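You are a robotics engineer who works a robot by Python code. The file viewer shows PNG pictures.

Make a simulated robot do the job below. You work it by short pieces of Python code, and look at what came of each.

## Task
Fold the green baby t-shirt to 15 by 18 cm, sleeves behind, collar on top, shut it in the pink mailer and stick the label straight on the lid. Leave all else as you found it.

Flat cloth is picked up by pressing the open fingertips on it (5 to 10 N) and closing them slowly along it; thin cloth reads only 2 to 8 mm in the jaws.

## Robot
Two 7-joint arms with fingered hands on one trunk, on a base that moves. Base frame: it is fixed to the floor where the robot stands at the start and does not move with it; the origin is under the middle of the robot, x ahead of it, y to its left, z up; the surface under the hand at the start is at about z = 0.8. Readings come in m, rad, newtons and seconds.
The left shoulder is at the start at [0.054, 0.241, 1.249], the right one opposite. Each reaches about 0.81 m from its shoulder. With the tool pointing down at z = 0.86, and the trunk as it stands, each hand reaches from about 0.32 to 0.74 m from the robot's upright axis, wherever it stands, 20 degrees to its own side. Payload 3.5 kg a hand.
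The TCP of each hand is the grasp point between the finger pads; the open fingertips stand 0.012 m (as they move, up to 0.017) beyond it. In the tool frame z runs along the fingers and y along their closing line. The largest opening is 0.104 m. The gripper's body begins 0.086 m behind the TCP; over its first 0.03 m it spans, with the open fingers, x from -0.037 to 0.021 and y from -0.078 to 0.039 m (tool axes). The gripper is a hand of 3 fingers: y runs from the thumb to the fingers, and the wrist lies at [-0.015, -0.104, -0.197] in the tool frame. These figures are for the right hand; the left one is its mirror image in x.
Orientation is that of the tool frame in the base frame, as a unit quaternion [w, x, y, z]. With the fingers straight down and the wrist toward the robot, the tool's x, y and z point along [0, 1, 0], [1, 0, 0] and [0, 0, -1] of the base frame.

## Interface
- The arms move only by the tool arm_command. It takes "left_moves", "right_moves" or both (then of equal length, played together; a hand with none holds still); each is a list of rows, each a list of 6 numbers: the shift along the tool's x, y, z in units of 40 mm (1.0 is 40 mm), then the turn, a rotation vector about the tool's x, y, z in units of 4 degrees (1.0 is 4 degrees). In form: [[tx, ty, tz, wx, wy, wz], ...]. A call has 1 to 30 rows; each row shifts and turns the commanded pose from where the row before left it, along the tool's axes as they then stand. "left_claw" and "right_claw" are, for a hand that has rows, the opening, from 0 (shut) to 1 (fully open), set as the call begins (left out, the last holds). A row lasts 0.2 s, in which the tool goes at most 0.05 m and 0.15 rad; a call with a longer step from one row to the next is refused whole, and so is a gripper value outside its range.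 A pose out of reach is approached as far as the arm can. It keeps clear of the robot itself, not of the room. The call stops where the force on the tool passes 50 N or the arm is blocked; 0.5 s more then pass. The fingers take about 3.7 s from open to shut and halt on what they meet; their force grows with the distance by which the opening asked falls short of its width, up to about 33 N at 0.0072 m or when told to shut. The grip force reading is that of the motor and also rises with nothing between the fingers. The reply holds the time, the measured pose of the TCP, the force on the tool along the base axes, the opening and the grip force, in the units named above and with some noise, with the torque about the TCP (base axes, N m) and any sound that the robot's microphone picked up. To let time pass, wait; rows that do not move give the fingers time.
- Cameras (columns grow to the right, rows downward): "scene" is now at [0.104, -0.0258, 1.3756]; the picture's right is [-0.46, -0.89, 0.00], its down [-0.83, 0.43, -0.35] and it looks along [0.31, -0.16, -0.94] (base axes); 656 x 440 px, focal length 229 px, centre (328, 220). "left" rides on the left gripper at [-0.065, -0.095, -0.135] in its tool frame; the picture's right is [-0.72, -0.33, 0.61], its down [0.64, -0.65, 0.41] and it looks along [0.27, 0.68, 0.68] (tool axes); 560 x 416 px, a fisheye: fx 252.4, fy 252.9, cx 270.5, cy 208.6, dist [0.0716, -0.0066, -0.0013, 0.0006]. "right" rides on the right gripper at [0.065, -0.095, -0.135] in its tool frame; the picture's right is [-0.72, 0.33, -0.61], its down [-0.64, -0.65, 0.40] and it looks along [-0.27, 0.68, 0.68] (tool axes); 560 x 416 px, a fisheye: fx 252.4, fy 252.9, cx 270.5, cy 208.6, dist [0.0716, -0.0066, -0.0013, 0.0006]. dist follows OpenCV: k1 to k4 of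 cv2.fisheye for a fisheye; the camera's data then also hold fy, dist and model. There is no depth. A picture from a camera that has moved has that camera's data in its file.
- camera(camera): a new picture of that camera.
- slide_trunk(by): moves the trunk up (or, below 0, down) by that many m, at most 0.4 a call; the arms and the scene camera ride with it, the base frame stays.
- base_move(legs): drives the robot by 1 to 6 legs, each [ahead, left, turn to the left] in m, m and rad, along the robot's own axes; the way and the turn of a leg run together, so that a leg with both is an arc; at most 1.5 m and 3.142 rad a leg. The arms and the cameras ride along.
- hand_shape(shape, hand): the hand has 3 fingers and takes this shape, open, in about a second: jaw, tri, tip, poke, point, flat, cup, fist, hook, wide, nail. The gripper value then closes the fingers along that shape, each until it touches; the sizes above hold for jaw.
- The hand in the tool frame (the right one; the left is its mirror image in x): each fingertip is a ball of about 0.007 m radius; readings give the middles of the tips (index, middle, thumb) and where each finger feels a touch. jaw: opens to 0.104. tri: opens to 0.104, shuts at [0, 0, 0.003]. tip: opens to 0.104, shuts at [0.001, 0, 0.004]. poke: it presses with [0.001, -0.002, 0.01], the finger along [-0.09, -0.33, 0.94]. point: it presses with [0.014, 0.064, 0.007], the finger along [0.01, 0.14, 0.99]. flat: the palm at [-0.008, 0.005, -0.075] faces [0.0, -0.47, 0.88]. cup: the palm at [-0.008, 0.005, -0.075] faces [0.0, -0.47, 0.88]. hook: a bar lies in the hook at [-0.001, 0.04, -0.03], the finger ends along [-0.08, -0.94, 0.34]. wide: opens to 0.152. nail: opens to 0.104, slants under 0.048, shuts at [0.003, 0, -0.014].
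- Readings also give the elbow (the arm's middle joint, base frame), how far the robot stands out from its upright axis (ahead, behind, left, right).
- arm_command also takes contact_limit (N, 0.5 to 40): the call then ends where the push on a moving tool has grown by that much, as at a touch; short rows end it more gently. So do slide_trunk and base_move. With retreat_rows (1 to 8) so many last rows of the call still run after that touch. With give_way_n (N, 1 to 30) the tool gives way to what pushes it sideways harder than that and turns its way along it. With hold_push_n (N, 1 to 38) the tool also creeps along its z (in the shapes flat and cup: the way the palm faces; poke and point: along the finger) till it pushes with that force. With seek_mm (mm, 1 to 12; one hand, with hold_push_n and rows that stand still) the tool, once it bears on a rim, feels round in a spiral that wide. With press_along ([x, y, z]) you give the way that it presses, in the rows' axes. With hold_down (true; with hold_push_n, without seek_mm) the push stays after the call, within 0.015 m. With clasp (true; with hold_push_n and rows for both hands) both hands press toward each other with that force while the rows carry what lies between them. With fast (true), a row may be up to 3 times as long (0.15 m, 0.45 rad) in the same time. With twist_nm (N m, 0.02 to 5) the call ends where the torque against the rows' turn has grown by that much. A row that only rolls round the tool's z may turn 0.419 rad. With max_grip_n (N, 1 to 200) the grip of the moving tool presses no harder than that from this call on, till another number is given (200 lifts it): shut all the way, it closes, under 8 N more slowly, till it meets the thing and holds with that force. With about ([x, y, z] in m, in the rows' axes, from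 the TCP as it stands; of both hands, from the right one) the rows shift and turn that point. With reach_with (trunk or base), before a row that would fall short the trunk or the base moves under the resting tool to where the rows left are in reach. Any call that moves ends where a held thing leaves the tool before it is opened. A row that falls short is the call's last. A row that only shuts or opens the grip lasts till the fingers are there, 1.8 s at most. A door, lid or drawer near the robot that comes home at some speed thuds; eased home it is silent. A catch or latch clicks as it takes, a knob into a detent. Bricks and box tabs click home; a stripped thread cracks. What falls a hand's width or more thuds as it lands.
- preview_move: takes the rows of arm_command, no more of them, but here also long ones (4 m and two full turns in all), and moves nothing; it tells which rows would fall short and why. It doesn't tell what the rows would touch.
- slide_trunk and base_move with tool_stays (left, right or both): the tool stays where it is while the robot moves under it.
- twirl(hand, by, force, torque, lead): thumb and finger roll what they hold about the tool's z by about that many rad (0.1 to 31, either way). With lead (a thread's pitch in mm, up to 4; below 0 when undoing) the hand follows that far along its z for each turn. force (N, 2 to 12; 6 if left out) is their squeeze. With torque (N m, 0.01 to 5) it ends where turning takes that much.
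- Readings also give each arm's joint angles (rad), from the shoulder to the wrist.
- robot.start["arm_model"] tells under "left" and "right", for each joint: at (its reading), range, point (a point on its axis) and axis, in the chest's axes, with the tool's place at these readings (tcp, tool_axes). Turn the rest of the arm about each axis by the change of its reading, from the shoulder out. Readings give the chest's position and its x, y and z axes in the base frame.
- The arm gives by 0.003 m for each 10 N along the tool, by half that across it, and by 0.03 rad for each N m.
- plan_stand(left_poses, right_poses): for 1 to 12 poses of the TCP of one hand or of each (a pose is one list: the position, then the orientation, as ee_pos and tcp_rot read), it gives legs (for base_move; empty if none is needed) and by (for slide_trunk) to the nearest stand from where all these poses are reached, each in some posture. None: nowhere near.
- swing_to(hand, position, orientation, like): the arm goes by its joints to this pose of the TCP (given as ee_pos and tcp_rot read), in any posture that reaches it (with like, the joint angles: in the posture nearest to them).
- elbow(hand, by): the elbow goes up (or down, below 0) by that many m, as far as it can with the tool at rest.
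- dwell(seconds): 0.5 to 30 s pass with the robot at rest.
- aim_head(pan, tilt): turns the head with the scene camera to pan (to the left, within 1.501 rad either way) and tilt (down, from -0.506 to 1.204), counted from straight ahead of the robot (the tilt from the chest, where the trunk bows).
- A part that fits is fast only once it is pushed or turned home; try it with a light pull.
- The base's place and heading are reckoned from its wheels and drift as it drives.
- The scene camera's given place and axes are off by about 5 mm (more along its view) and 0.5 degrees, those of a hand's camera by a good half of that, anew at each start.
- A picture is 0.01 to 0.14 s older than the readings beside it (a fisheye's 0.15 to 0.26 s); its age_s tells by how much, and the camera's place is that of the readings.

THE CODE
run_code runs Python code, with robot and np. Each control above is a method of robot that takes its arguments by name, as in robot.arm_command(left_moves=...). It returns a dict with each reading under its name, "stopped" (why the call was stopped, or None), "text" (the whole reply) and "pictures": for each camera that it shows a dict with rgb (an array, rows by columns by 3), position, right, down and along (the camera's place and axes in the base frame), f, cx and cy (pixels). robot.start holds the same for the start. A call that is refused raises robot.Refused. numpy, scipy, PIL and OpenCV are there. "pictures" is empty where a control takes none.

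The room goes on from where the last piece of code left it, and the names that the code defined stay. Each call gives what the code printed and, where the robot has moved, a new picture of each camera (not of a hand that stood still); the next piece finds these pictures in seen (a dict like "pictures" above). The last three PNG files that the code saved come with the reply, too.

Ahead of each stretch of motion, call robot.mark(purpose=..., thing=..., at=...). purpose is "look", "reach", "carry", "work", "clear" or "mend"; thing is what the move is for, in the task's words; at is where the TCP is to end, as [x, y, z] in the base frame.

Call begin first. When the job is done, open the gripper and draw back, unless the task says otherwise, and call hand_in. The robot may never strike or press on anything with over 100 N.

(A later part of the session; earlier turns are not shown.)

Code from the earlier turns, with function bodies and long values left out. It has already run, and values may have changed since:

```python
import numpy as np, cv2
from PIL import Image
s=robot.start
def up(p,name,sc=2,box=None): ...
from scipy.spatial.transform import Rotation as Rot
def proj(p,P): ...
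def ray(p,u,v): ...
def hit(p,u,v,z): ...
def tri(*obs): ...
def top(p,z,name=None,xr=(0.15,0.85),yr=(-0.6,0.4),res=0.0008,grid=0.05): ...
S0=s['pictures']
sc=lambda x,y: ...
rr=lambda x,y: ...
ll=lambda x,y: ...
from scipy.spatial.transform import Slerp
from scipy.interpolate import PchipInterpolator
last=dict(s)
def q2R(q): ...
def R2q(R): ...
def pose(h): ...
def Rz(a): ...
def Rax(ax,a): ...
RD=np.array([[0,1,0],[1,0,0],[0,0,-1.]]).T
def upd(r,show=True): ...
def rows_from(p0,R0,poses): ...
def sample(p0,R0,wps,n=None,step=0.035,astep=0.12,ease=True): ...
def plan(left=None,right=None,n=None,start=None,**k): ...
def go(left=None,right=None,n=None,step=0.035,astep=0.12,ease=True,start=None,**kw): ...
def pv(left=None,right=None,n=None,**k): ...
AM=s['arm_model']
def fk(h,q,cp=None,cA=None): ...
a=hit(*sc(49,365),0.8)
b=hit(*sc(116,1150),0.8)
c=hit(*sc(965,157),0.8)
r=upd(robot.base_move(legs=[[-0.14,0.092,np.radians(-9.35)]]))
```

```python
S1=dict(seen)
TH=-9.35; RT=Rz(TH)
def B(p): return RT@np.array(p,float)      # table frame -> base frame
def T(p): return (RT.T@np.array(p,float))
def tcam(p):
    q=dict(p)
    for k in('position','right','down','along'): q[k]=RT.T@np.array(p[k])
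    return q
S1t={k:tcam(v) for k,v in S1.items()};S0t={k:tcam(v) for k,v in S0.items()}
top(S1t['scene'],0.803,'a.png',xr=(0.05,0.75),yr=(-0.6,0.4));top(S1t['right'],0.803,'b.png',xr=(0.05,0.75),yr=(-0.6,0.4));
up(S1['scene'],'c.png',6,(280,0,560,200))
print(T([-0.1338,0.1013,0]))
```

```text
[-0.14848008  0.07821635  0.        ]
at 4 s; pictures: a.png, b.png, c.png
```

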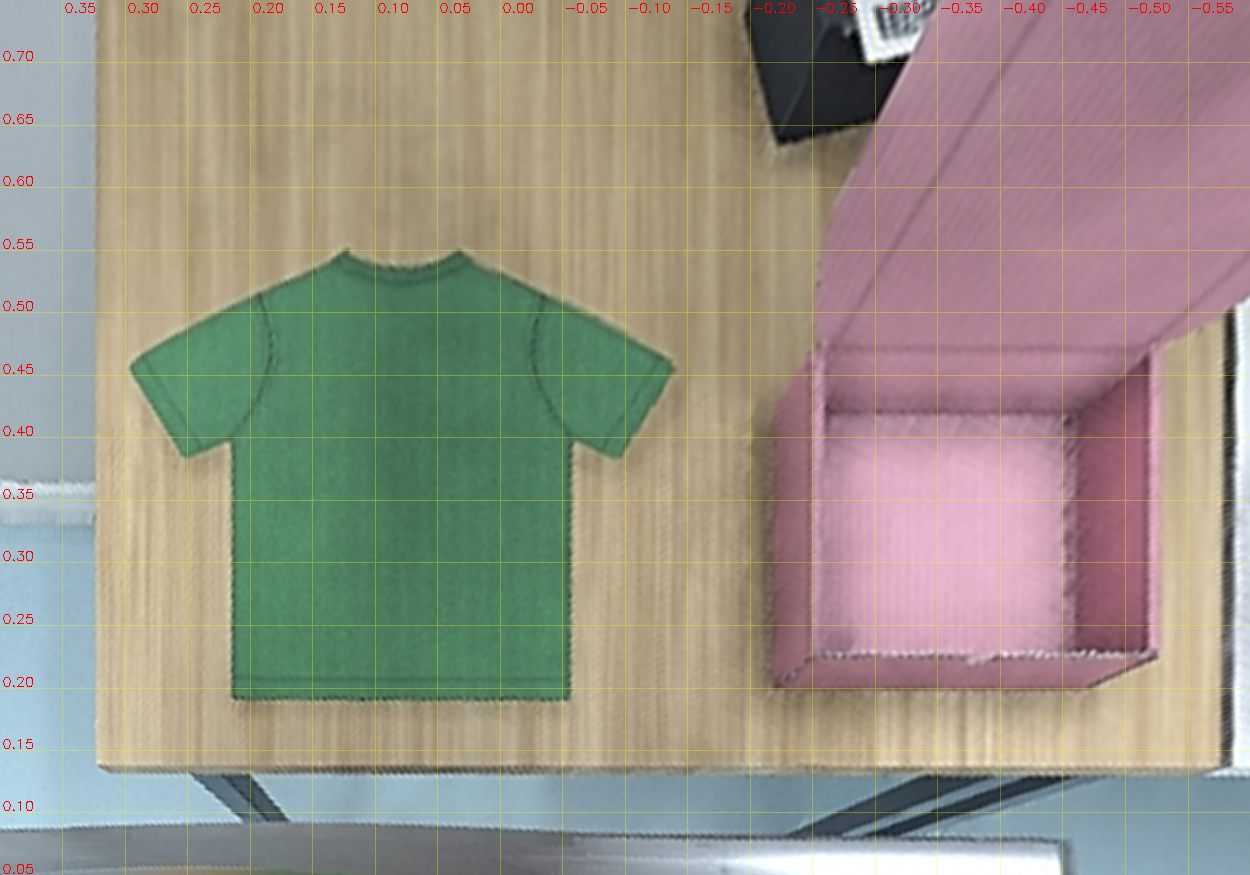

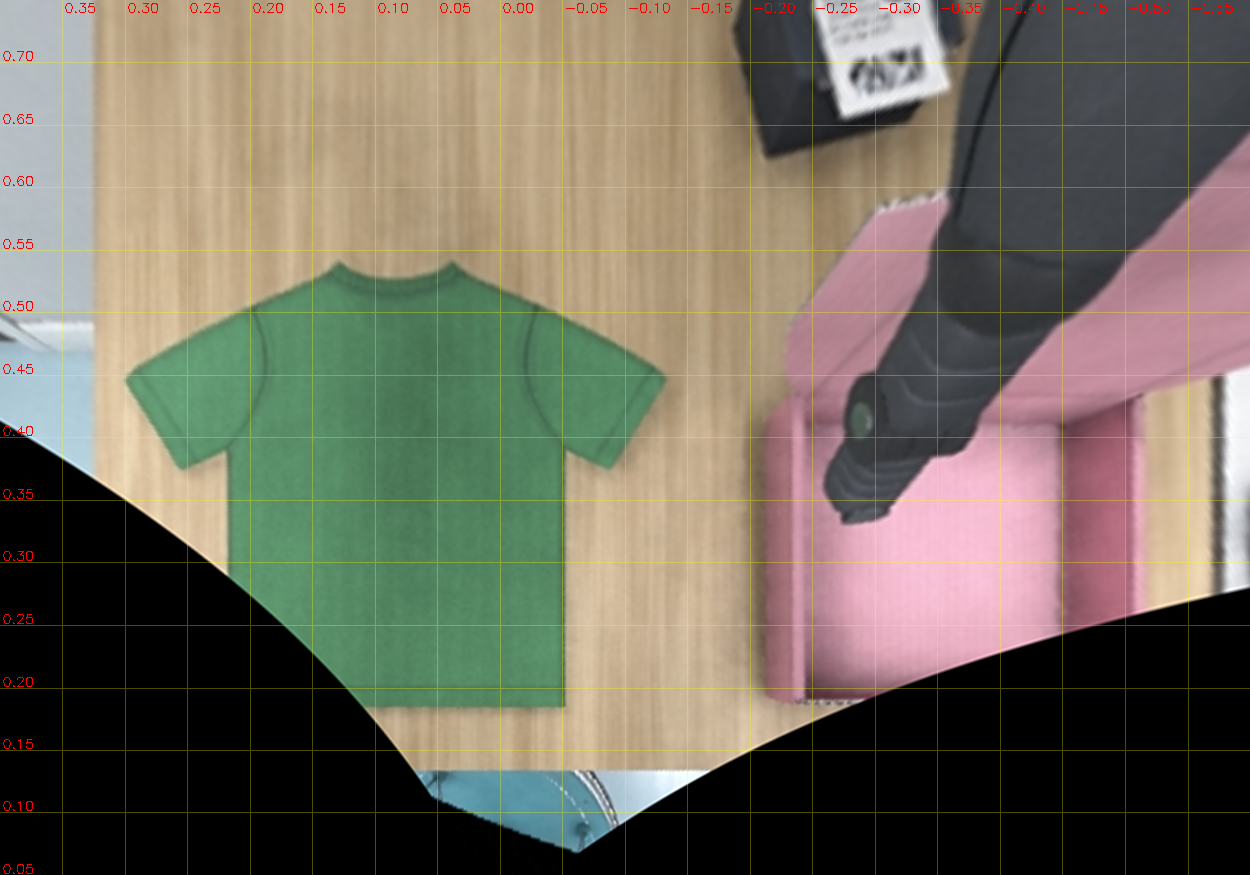

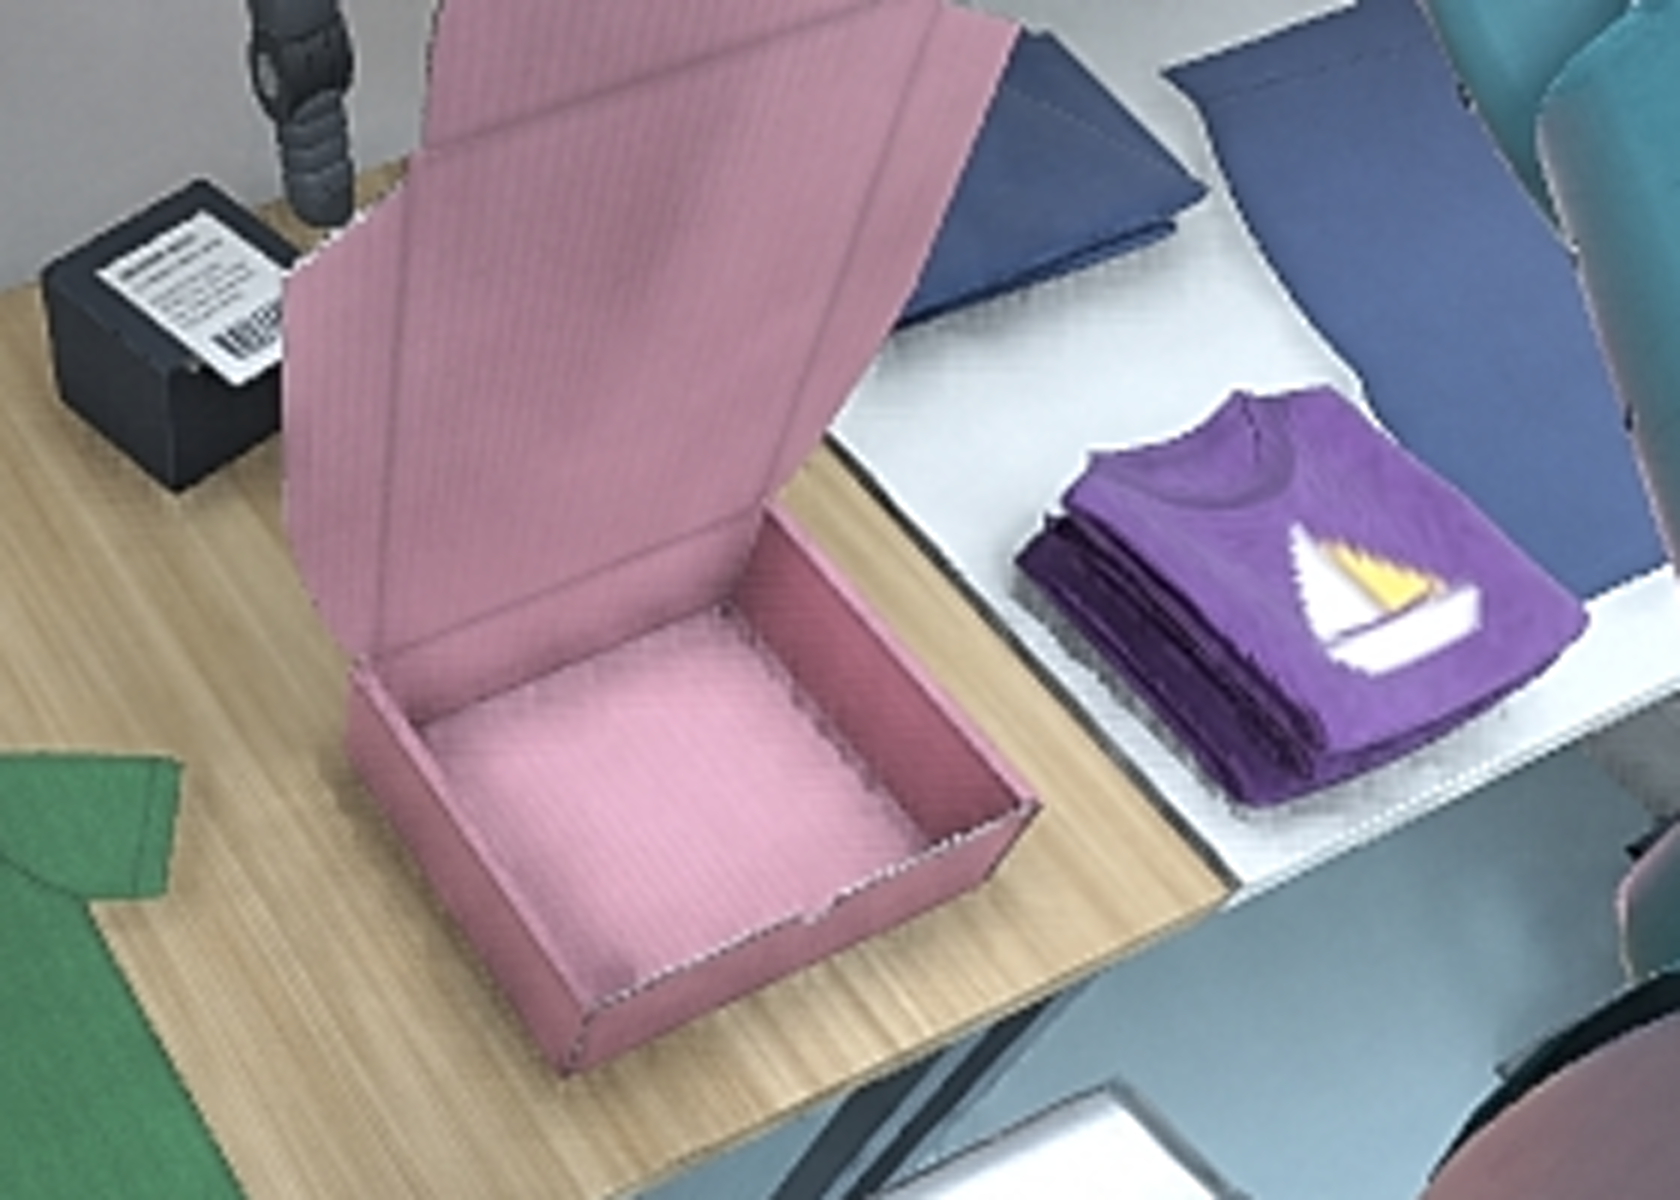

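```python
from scipy.optimize import least_squares
def gscore(rgb):
    f=rgb.astype(np.float32); return (f[...,1]-f[...,0])/(f.sum(-1)+30)
def outline(p,thr=None):
    g=gscore(p['rgb']); f=p['rgb'].astype(np.float32)
    g2=(f[...,1]-f[...,2])/(f.sum(-1)+30)
    G=cv2.resize(g,None,fx=4,fy=4,interpolation=cv2.INTER_LINEAR);G2=cv2.resize(g2,None,fx=4,fy=4,interpolation=cv2.INTER_LINEAR)
    m=((G>0.03)&(G2>0.04)).astype(np.uint8)
    cs,_=cv2.findContours(m,cv2.RETR_EXTERNAL,cv2.CHAIN_APPROX_NONE); c=max(cs,key=cv2.contourArea)[:,0,:]
    return (c+0.5)/4-0.5
def rays(p,uv):
    uv=np.asarray(uv,float)
    if p.get('model')=='fisheye':
        a=(uv[:,0]-p['cx'])/p['f']; b=(uv[:,1]-p['cy'])/p['fy']; td=np.hypot(a,b)+1e-12; th=td;k=p['dist']
        for _ in range(15): th=td/(1+k[0]*th**2+k[1]*th**4+k[2]*th**6+k[3]*th**8)
        d=np.c_[np.sin(th)*a/td,np.sin(th)*b/td,np.cos(th)]
    else: d=np.c_[(uv[:,0]-p['cx'])/p['f'],(uv[:,1]-p['cy'])/p['f'],np.ones(len(uv))]
    return d@np.array([p['right'],p['down'],p['along']])
def hits(p,uv,z):
    d=rays(p,uv);o=np.array(p['position']);return o+d*((z-o[2])/d[:,2])[:,None]
def corr(p,c):
    A=np.array([p['right'],p['down'],p['along']]).T
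    q=dict(p);q['position']=np.array(p['position'])+A@c[:3];A2=A@Rot.from_rotvec(c[3:]).as_matrix()
    q['right'],q['down'],q['along']=A2.T;return q
def poly(x):
    u0,v0,a,hw,ua,vl,ul,vt,ut,vn,un=x
    half=[(0,hw),(ua,hw),(ul,vl),(ut,vt),(un,vn)]
    P=np.array(half[::-1]+[(u,-v) for u,v in half]); c,s_=np.cos(a),np.sin(a)
    return P@np.array([[c,s_],[-s_,c]])+[u0,v0]
def sdist(P,Q):
    A=P[:-1];D=P[1:]-A;L=(D**2).sum(1)
    t=np.clip(((Q[:,None]-A)*D).sum(-1)/L,0,1);E=Q[:,None]-(A+t[...,None]*D);d=np.linalg.norm(E,axis=-1);i=d.argmin(1)
    n=np.arange(len(Q));sg=np.sign(D[i,0]*E[n,i,1]-D[i,1]*E[n,i,0]);return d[n,i]*sg
x0=np.array([0.187,0.081,0,0.135,0.207,0.171,0.192,0.217,0.265,0.047,0.353])
obs=[]
for k,S in enumerate((S0t,S1t)):
    for c,p in S.items():
        uv=outline(p)[::8];Q=hits(p,uv,0.803)[:,:2];d=sdist(poly(x0),Q)
        ok=(abs(d)<0.016)&(uv[:,0]>3)&(uv[:,1]>3)&(uv[:,0]<p['rgb'].shape[1]-4)&(uv[:,1]<p['rgb'].shape[0]-4)&~((abs(Q[:,1]-0.081)<0.06)&(Q[:,0]>0.5))
        obs.append((k,c,p,uv[ok]));print(k,c,ok.sum())
ci={'scene':0,'left':1,'right':2}
def res(x):
    P=poly(x[:11]);C=x[11:29].reshape(3,6);dr=x[29:32];z=x[32];out=[]
    for k,c,p,uv in obs:
        Q=hits(corr(p,C[ci[c]]),uv,z)[:,:2]
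        if k==0:
            a=dr[2];Q=Q@np.array([[np.cos(a),np.sin(a)],[-np.sin(a),np.cos(a)]])+dr[:2]
        out.append((sdist(P,Q)+x[33+ci[c]])/0.0025)
    sg=np.array([[.004,.004,.006,.007,.007,.007],[.002,.002,.003,.004,.004,.004],[.002,.002,.003,.004,.004,.004]])
    return np.concatenate(out+[(C/sg).ravel(),dr/[.003,.003,.005],[(z-0.803)/0.004],x[33:36]/0.001])
f=least_squares(res,np.r_[x0,np.zeros(21),0.803,0,0,0],loss='soft_l1',x_scale=0.01)
np.set_printoptions(precision=4,suppress=True,linewidth=150)
print(f.x[:11]);CAL=f.x[11:29].reshape(3,6);print(CAL,f.x[29:]);print(np.median(abs(f.fun))*2.5);print(poly(f.x[:11]))
```

```text
0 scene 160
0 right 123
0 left 198
1 scene 193
1 right 223
1 left 221
[0.1849 0.0831 0.0039 0.1346 0.2057 0.1723 0.1893 0.2202 0.2682 0.0188 0.3678]
[[-0.0014  0.0004  0.0004 -0.0062 -0.0008 -0.0064]
 [ 0.0012  0.0008  0.0018 -0.0065 -0.0023 -0.003 ]
 [ 0.0009 -0.0005 -0.0011  0.003   0.0003 -0.0006]] [-0.0014  0.0002 -0.0026  0.8051 -0.0001  0.0004 -0.0002]
0.4265389430240036
[[ 0.5526  0.1033]
 [ 0.4522  0.3044]
 [ 0.3735  0.2562]
 [ 0.3901  0.2186]
 [ 0.1844  0.2177]
 [ 0.1854 -0.0515]
 [ 0.3912 -0.0506]
 [ 0.3749 -0.0884]
 [ 0.454  -0.136 ]
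 [ 0.5527  0.0658]]
at 4 s; pictures: none, as the robot has not moved
```

```python
def pose(h): return RT.T@np.array(last[h+'_ee_pos']),RT.T@q2R(last[h+'_tcp_rot'])
def H(yaw=0,roll=0,pitch=0):
    # roll>0: top of hand leans toward tool -x (to the right at yaw 0); pitch>0: fingers point forward (along tool y)
    return Rz(yaw)@Rax([1,0,0],roll)@Rax([0,1,0],-pitch)@RD
def cam(c,src=None):
    p=(src or seen)[c]; return corr(tcam(p),CAL[ci[c]])
def snap(c):
    r=robot.camera(camera=c); return cam(c,r['pictures'])
def mark(p,t,at): robot.mark(purpose=p,thing=t,at=[float(x) for x in B(at)])
def tips(h):
    p,R=pose(h); return np.array(last[h+'_fingertips'])@R.T+p
def upd(r,show=True):
    for k,v in r.items():
        if k!='pictures': last[k]=v
    if show:
        print('t',r.get('clock'),'stopped',r.get('stopped'))
        for h in('left','right'):
            if h+'_ee_pos' in r:
                p,R=pose(h);print(' ',h,p,'z',R[:,2].round(2),'y',R[:,1].round(2),'F',T(r[h+'_force']).round(1),'w',r[h+'_gripper_width'],'g',r[h+'_finger_force'],'el',T(r[h+'_elbow']).round(3))
        for k in r:
            if k not in s and k!='pictures' and 'allow a turn' not in k: print('  ',k,r[k])
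    return r
print(H(0,30)[:,2],H(0,0,30)[:,2])
def arc(u,vf,v0,z0,z1,rolls,yaw=0,hs=0.85,n=6,u1=None):
    r=v0-vf;out=[];u1=u if u1 is None else u1
    for i in range(1,n+1):
        a=np.pi*i/n;k=i/n
        out.append(([u+(u1-u)*k,vf+r*np.cos(a),z0+(z1-z0)*k+hs*abs(r)*np.sin(a)],H(yaw,rolls*k)))
    return out
L=[([0.43,0.263,0.87],H()),([0.43,0.263,0.812],H())]+arc(0.43,0.158,0.263,0.812,0.825,20)
R_=[([0.215,0.205,0.87],H()),([0.215,0.205,0.812],H())]+arc(0.23,0.158,0.205,0.812,0.825,45)
def pvw(left=None,right=None):
    m={}
    for h,w in(('left',left),('right',right)):
        if w is not None: m[h+'_moves']=rows_from(*pose(h),[(np.array(a,float),b) for a,b in w])
    r=robot.preview_move(**m);print(r['text']);return r
pvw(L,R_);pvw(L);pvw(None,R_);
```

```text
[ 0.     0.5   -0.866] [ 0.5    0.    -0.866]
every row is in reach
left fingertips at the last pose, as now bent (base frame): [[0.49, -0.031, 0.819], [0.494, -0.015, 0.824], [0.375, -0.007, 0.822]]
right fingertips at the last pose, as now bent (base frame): [[0.304, 0.069, 0.827], [0.303, 0.057, 0.814], [0.187, 0.083, 0.823]]
every row is in reach
left fingertips at the last pose, as now bent (base frame): [[0.49, -0.031, 0.819], [0.494, -0.015, 0.824], [0.375, -0.007, 0.822]]
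every row is in reach
right fingertips at the last pose, as now bent (base frame): [[0.304, 0.069, 0.827], [0.303, 0.057, 0.814], [0.187, 0.083, 0.823]]
at 4 s; pictures: scene
```

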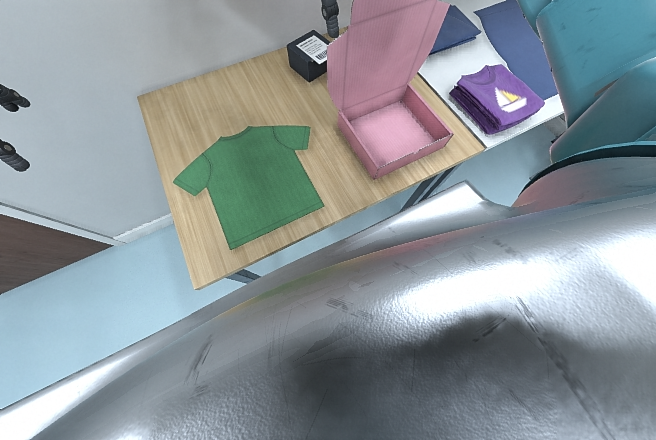

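```python
mark("reach","green baby t-shirt, left sleeve and hem corner",[0.43,0.265,0.84])
go(left=[([0.42,0.285,0.96],H()),([0.432,0.265,0.84],H())],right=[([0.25,0.10,1.0],H()),([0.215,0.20,0.84],H())],left_claw=0.3,right_claw=0.27)
for h in('left','right'): print(tips(h),last[h+'_fingertips'],last[h+'_joint angles'])
def mk(p,pts,name,sc=2,box=None,col=(255,0,0)):
    im=cv2.resize(p['rgb'],None,fx=sc,fy=sc,interpolation=cv2.INTER_CUBIC)
    for q in proj(p,np.array(pts,float).reshape(-1,3)):
        if np.all(abs(q)<5000): cv2.circle(im,(int(round((q[0]+.5)*sc-.5)),int(round((q[1]+.5)*sc-.5))),3,col,-1)
    if box: im=im[box[1]*sc:box[3]*sc,box[0]*sc:box[2]*sc]
    Image.fromarray(im).save(name)
```

```text
t 7.7 stopped None
  left [0.4317 0.2652 0.8393] z [-0. -0. -1.] y [ 1. -0. -0.] F [0.3 0.2 0.2] w 0.0312 g 0.1 el [0.125 0.465 1.097]
  right [0.2151 0.2    0.8402] z [-0.01 -0.   -1.  ] y [ 1.   -0.   -0.01] F [-0.2  0.2  0.3] w 0.0274 g 0.1 el [ 0.125 -0.094  1.052]
[[0.4549 0.259  0.8353]
 [0.4554 0.2759 0.8349]
 [0.4074 0.266  0.8371]] [[-0.0061, 0.0233, 0.0039], [0.0108, 0.0237, 0.0043], [0.0008, -0.0243, 0.0023]] [1.025, 0.59, -1.3, 1.445, 0.513, -1.005, 1.033]
[[0.2362 0.2064 0.8354]
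 [0.2358 0.189  0.8358]
 [0.1924 0.1999 0.8372]] [[0.0065, 0.0211, 0.0047], [-0.0109, 0.0208, 0.0043], [-0.0002, -0.0226, 0.0031]] [0.937, -0.129, -1.642, 1.55, 0.211, -1.662, 1.662]
at 8 s; pictures: scene, right, left
```

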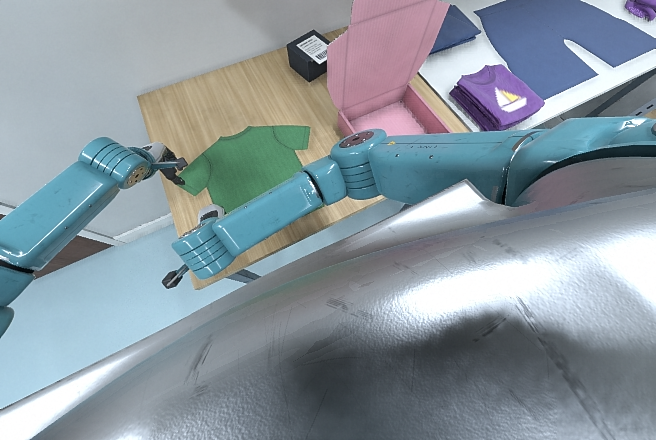

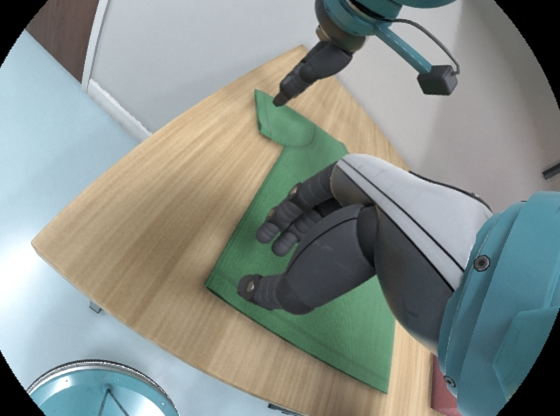

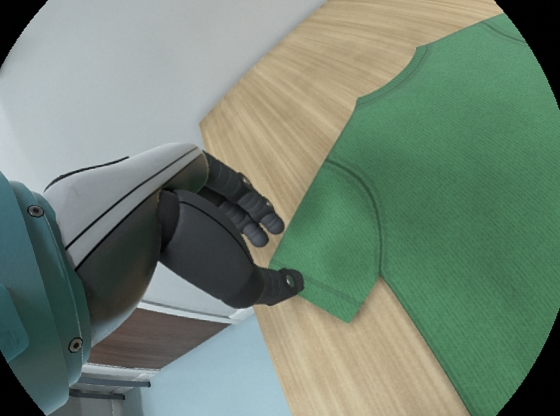

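```python
S2={k:cam(k) for k in seen}
print('hem corner',tri((S2['right'],205.5,287),(cam('left',S1),511,344)))
print('hem corner z.803',hit(S2['right'],205.5,287,0.803))
print('tip',tri((S2['right'],255,89),(cam('left',S1),376,248)))
print('cuff low',tri((S2['right'],260,134),(S2['left'],349,323)))
print('armpit',tri((S2['right'],282,146),(S2['left'],381,271)))
P=np.c_[poly(f.x[:11]),np.full(10,0.804)]
for h,n in(('left','a.png'),('right','b.png')):
    t=tips(h);t2=t.copy();t2[:,2]=0.804
    mk(S2[h],np.r_[P,t,t2],n,3,(150,50,480,400))
```

```text
hem corner (array([0.1851, 0.2163, 0.8141]), [np.float64(1.0), np.float64(0.5)])
hem corner z.803 [0.1896 0.2138 0.803 ]
tip (array([0.4464, 0.2983, 0.8068]), [np.float64(0.6), np.float64(0.5)])
cuff low (array([0.3743, 0.2517, 0.8062]), [np.float64(0.5), np.float64(0.8)])
armpit (array([0.3931, 0.218 , 0.8026]), [np.float64(1.5), np.float64(2.8)])
at 8 s; pictures: a.png, b.png
```

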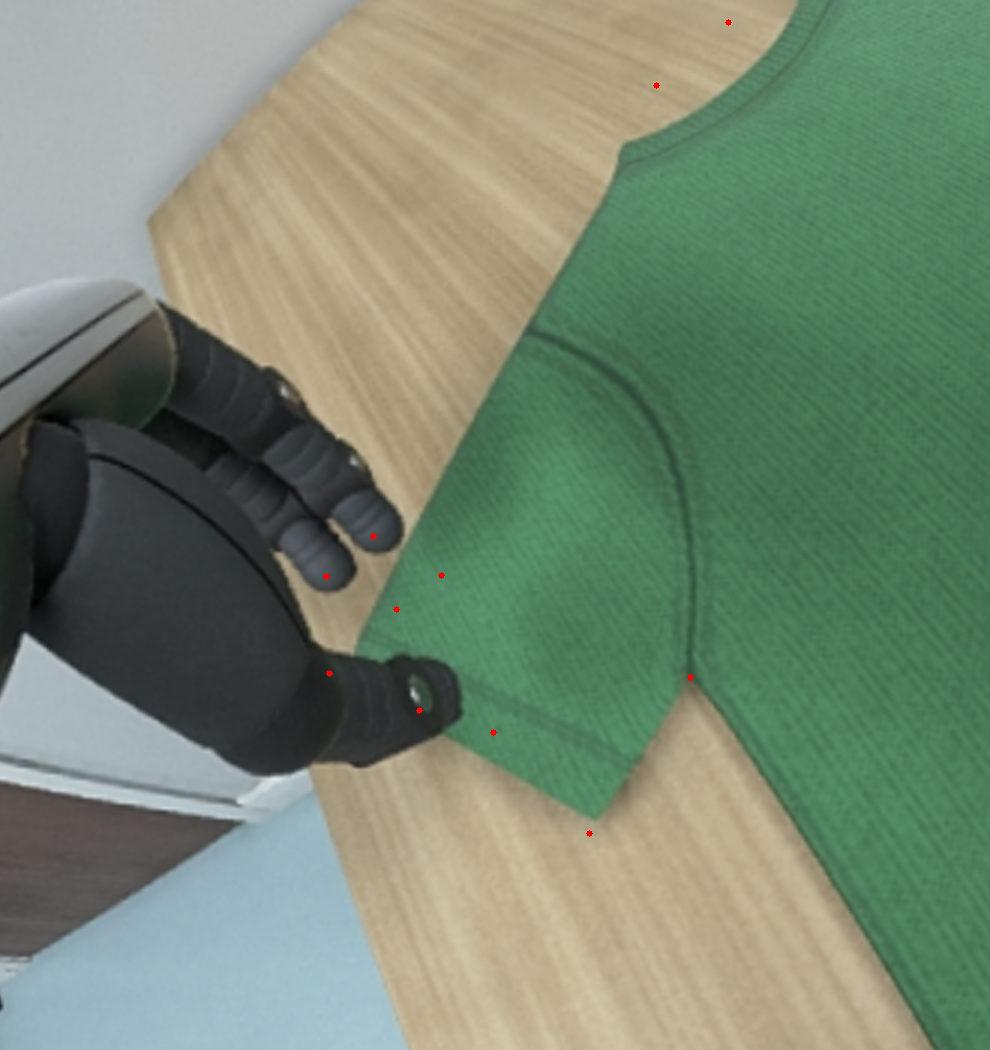

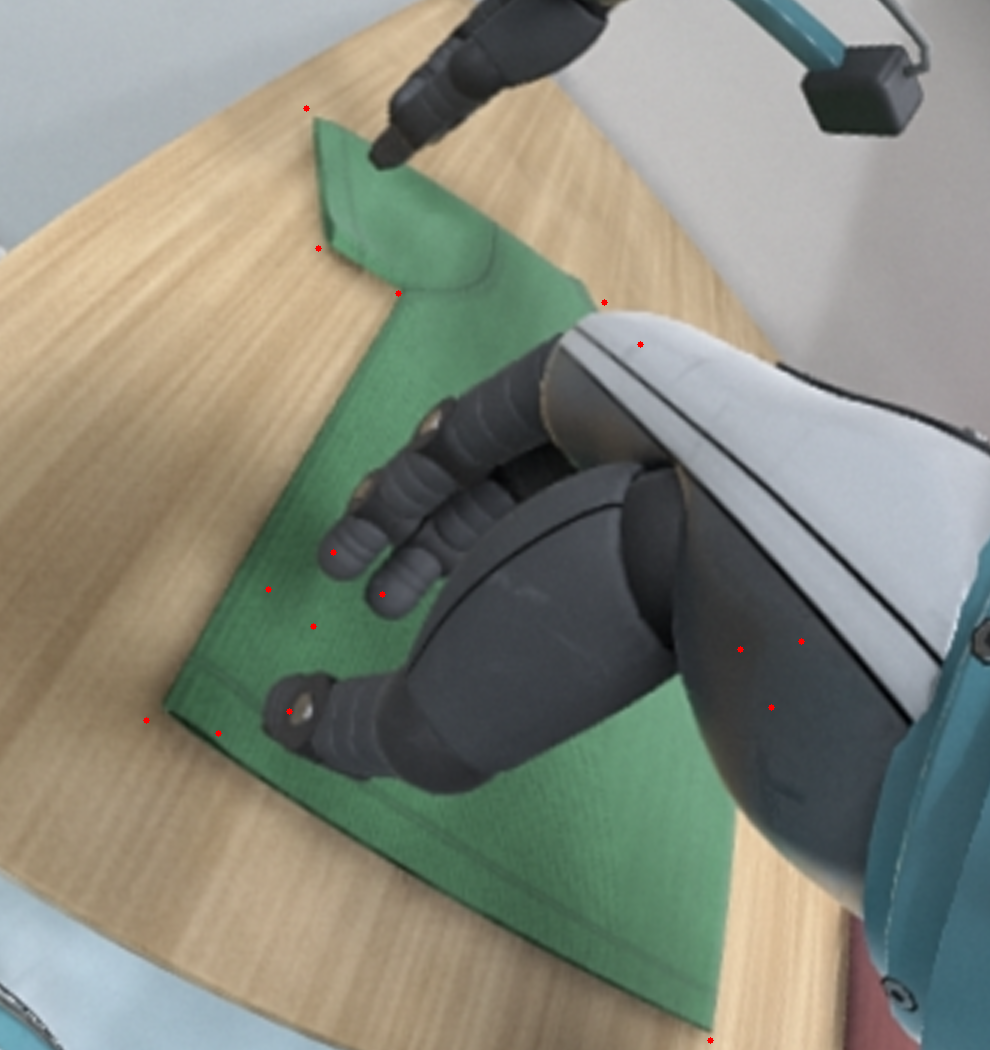

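```python
mark("reach","green baby t-shirt, left sleeve and hem corner",[0.428,0.26,0.812])
go(left=[([0.428,0.26,0.821],H(0,0,2.3))],right=[([0.221,0.202,0.821],H(0,0,2.3))],n=2)
Z=[[0,0,0,0,0,0]]
upd(robot.arm_command(left_moves=Z*5,right_moves=Z*5,hold_push_n=6))
for h in('left','right'): print(tips(h))
```

```text
t 8.6 stopped None
  left [0.428  0.26   0.8214] z [ 0.04  0.   -1.  ] y [ 1.   -0.    0.04] F [-0.2  0.3  1. ] w 0.0312 g 0.0 el [0.119 0.461 1.085]
  right [0.2204 0.2015 0.8205] z [ 0.05 -0.   -1.  ] y [1.   0.   0.05] F [-0.2 -0.2 -0.4] w 0.0274 g 0.1 el [ 0.111 -0.092  1.038]
t 9.7 stopped None
  left [0.4284 0.2595 0.8132] z [ 0.04  0.   -1.  ] y [ 1.   -0.    0.04] F [-0.6  0.8  5.9] w 0.0313 g 0.1 el [0.118 0.457 1.082]
  right [0.2209 0.2025 0.8145] z [ 0.05 -0.   -1.  ] y [1.   0.   0.05] F [-0.1 -0.2  5.7] w 0.0276 g 0.0 el [ 0.109 -0.09   1.037]
   left_mean force [-0.08, 0.1, 1.12]
   right_mean force [-0.13, -0.14, 2.02]
[[0.4519 0.2533 0.8103]
 [0.4523 0.2702 0.8099]
 [0.4046 0.2619 0.809 ]]
[[0.2422 0.2091 0.8108]
 [0.242  0.1917 0.8112]
 [0.2    0.2014 0.8106]]
at 10 s; pictures: scene, right, left
```

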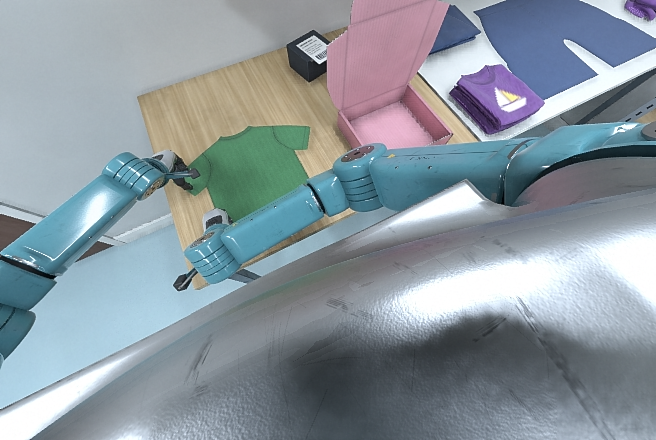

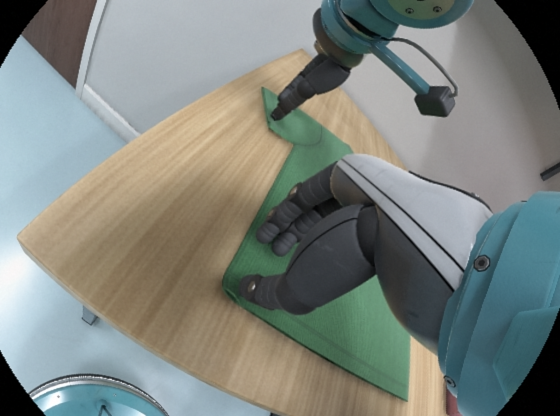

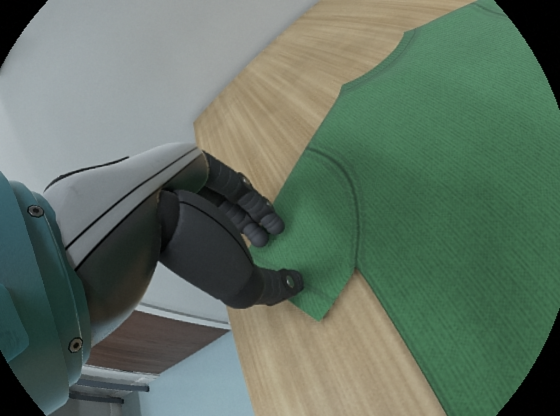

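```python
upd(robot.arm_command(left_moves=Z*8,right_moves=[[0,0.06,0,0,0,0]]*4+Z*4,left_claw=0,right_claw=0,hold_push_n=6))
for h in('left','right'): print(tips(h))
print(last['text'])
```

```text
t 11.9 stopped None
  left [0.4288 0.2588 0.8122] z [ 0.04 -0.   -1.  ] y [ 1.   -0.    0.04] F [ 0.3 -0.4  3.1] w 0.0 g 32.8 el [0.118 0.457 1.081]
  right [0.2308 0.2025 0.8144] z [ 0.05  0.   -1.  ] y [1.   0.   0.05] F [-1.3  0.9  5.5] w 0.0 g 32.6 el [ 0.111 -0.091  1.039]
   left_mean force [-0.24, -0.34, 5.38]
   right_mean force [-0.37, 0.44, 5.81]
[[0.4248 0.2525 0.8098]
 [0.4289 0.2694 0.8102]
 [0.4302 0.2617 0.811 ]]
[[0.2315 0.2086 0.8111]
 [0.2328 0.19   0.8125]
 [0.2236 0.202  0.8111]]
clock: 11.9
left_ee_pos: [0.4652, 0.1857, 0.8122]
left_tcp_rot: [0.016, 0.763, 0.646, 0.013]
left_force: [0.2, -0.4, 3.1]
left_mean force: [-0.24, -0.34, 5.38]
left_wrist_torque: [-0.01, 0.05, -0.03]
left_gripper_width: 0.0
left_finger_force: 32.8
left_shape: jaw
left_fingertips: [[-0.0063, -0.0041, 0.0022], [0.0106, -0.0001, 0.002], [0.0029, 0.0013, 0.0013]]
left_joint angles: [0.962, 0.562, -1.307, 1.408, 0.393, -0.941, 1.1]
left_elbow: [0.191, 0.432, 1.081]
right_ee_pos: [0.2606, 0.1623, 0.8144]
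right_tcp_rot: [0.017, 0.761, 0.649, 0.015]
right_force: [-1.1, 1.1, 5.5]
right_mean force: [-0.37, 0.44, 5.81]
right_wrist_torque: [-0.02, -0.03, -0.02]
right_gripper_width: 0.0
right_finger_force: 32.6
right_shape: jaw
right_fingertips: [[0.0061, 0.0006, 0.0033], [-0.0125, 0.0019, 0.002], [-0.0005, -0.0073, 0.003]]
right_joint angles: [0.871, -0.14, -1.637, 1.438, 0.096, -1.567, 1.632]
right_elbow: [0.095, -0.108, 1.039]
left joints allow a turn about the tool's z of: [0.524, -1.571]
right joints allow a turn about the tool's z of: [0.349, -1.396]
trunk travel left (down, up): [-0.346, 0.409]
robot x, y, heading: [-0.1342, 0.1017, -0.169]
stands out: [0.62, 0.24, 0.45, 0.3]
chest position: [-0.0997, 0.0971, 1.2517]
chest axes: [[0.9819, -0.165, -0.0933], [0.1657, 0.9862, 0.0002], [0.092, -0.0157, 0.9956]]
head pan, tilt: [-0.475, 1.21]
at 12 s; pictures: scene, right, left
```

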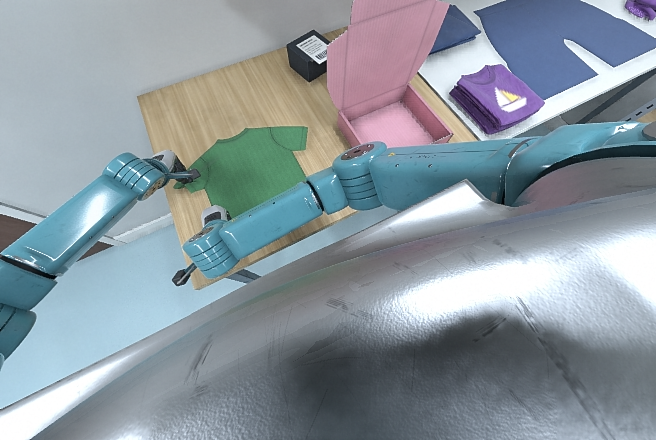

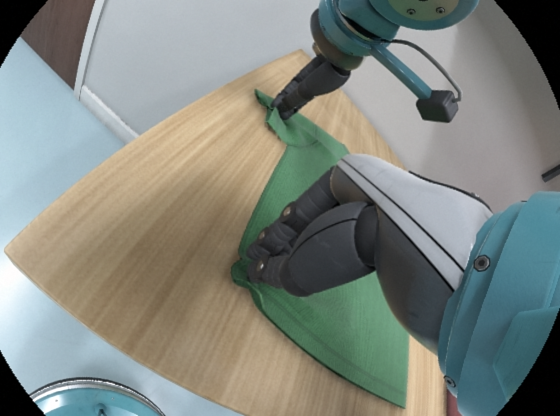

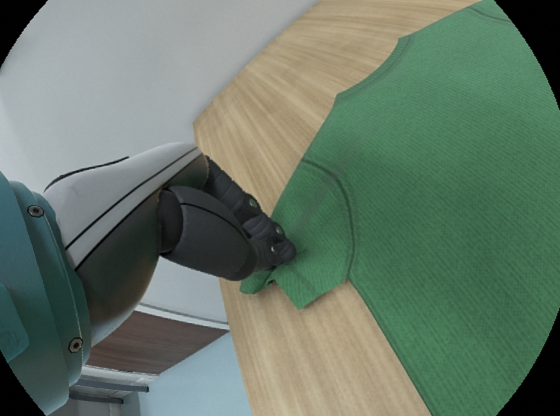

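```python
up(seen['left'],'a.png',6,(200,170,380,330));up(seen['right'],'b.png',6,(200,200,380,360))
def tv(c='scene',name='c.png',z=0.805,xr=(0.1,0.62),yr=(-0.2,0.35),res=0.0006,p=None): top(p or cam(c),z,name,xr=xr,yr=yr,res=res)
tv()
```

```text
at 12 s; pictures: a.png, b.png, c.png
```

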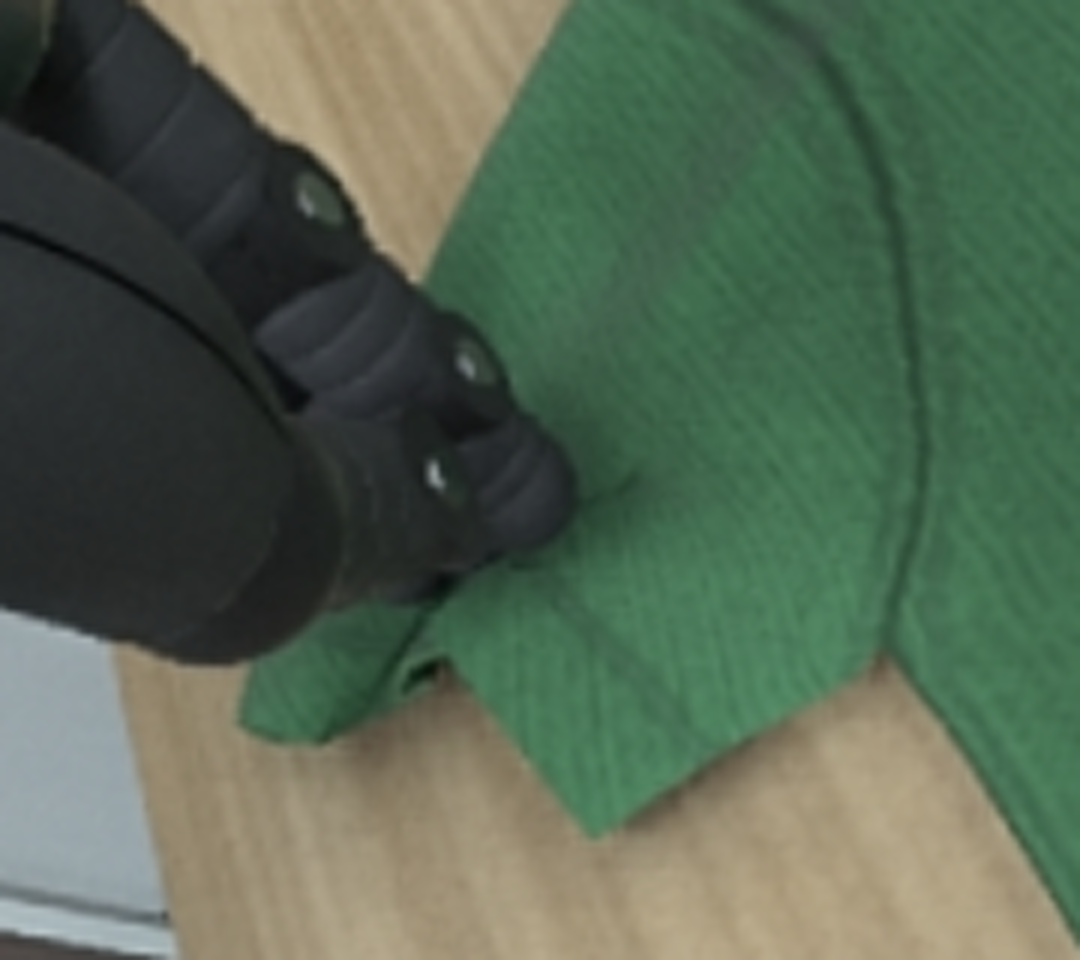

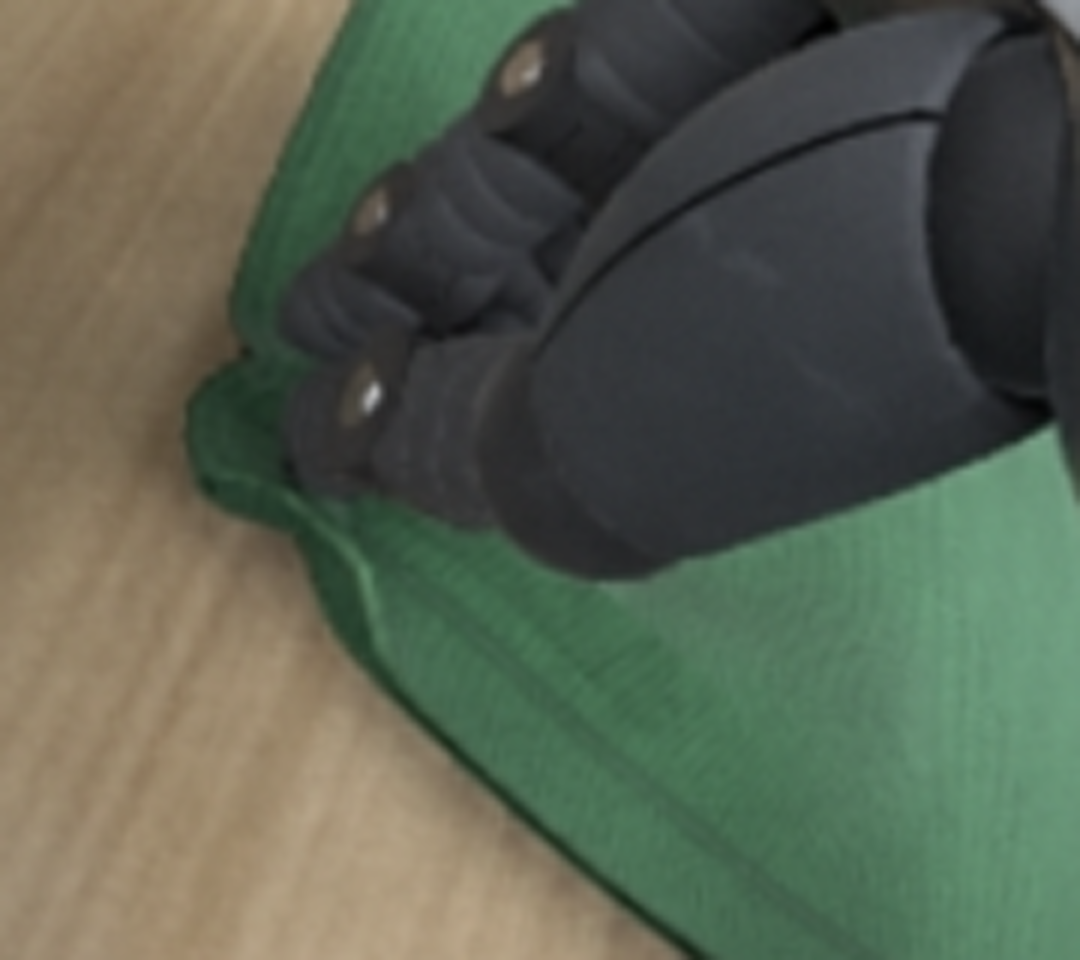

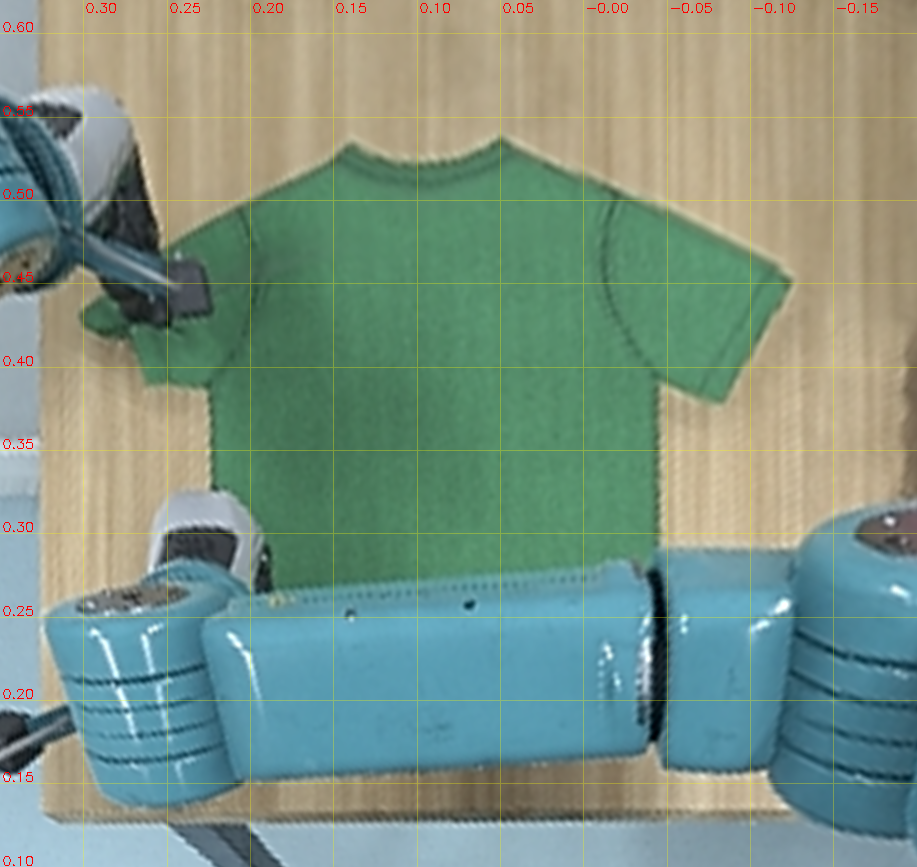

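```python
mark("work","green baby t-shirt, fold left side in",[0.43,0.20,0.885])
go(left=[([0.429,0.252,0.84],H(0,2,2)),([0.43,0.23,0.87],H(0,5,1)),([0.43,0.20,0.887],H(0,8,0))],
   right=[([0.23,0.20,0.828],H(0,5,2)),([0.229,0.191,0.842],H(0,11,1)),([0.228,0.178,0.85],H(0,18,0))],n=7)
up(seen['left'],'a.png',3,(150,50,560,416));up(seen['right'],'b.png',3,(100,50,480,416));tv()
```

```text
t 14.7 stopped None
  left [0.4302 0.2007 0.8848] z [ 0.    0.14 -0.99] y [1. 0. 0.] F [ 0.   0.3 -0.6] w 0.0 g 2.8 el [0.156 0.41  1.103]
  right [0.2289 0.1767 0.8468] z [ 0.    0.31 -0.95] y [ 1. -0.  0.] F [0.  0.3 1.1] w 0.0 g 33.0 el [ 0.109 -0.178  1.027]
at 15 s; pictures: scene, right, left, a.png, b.png, c.png
```

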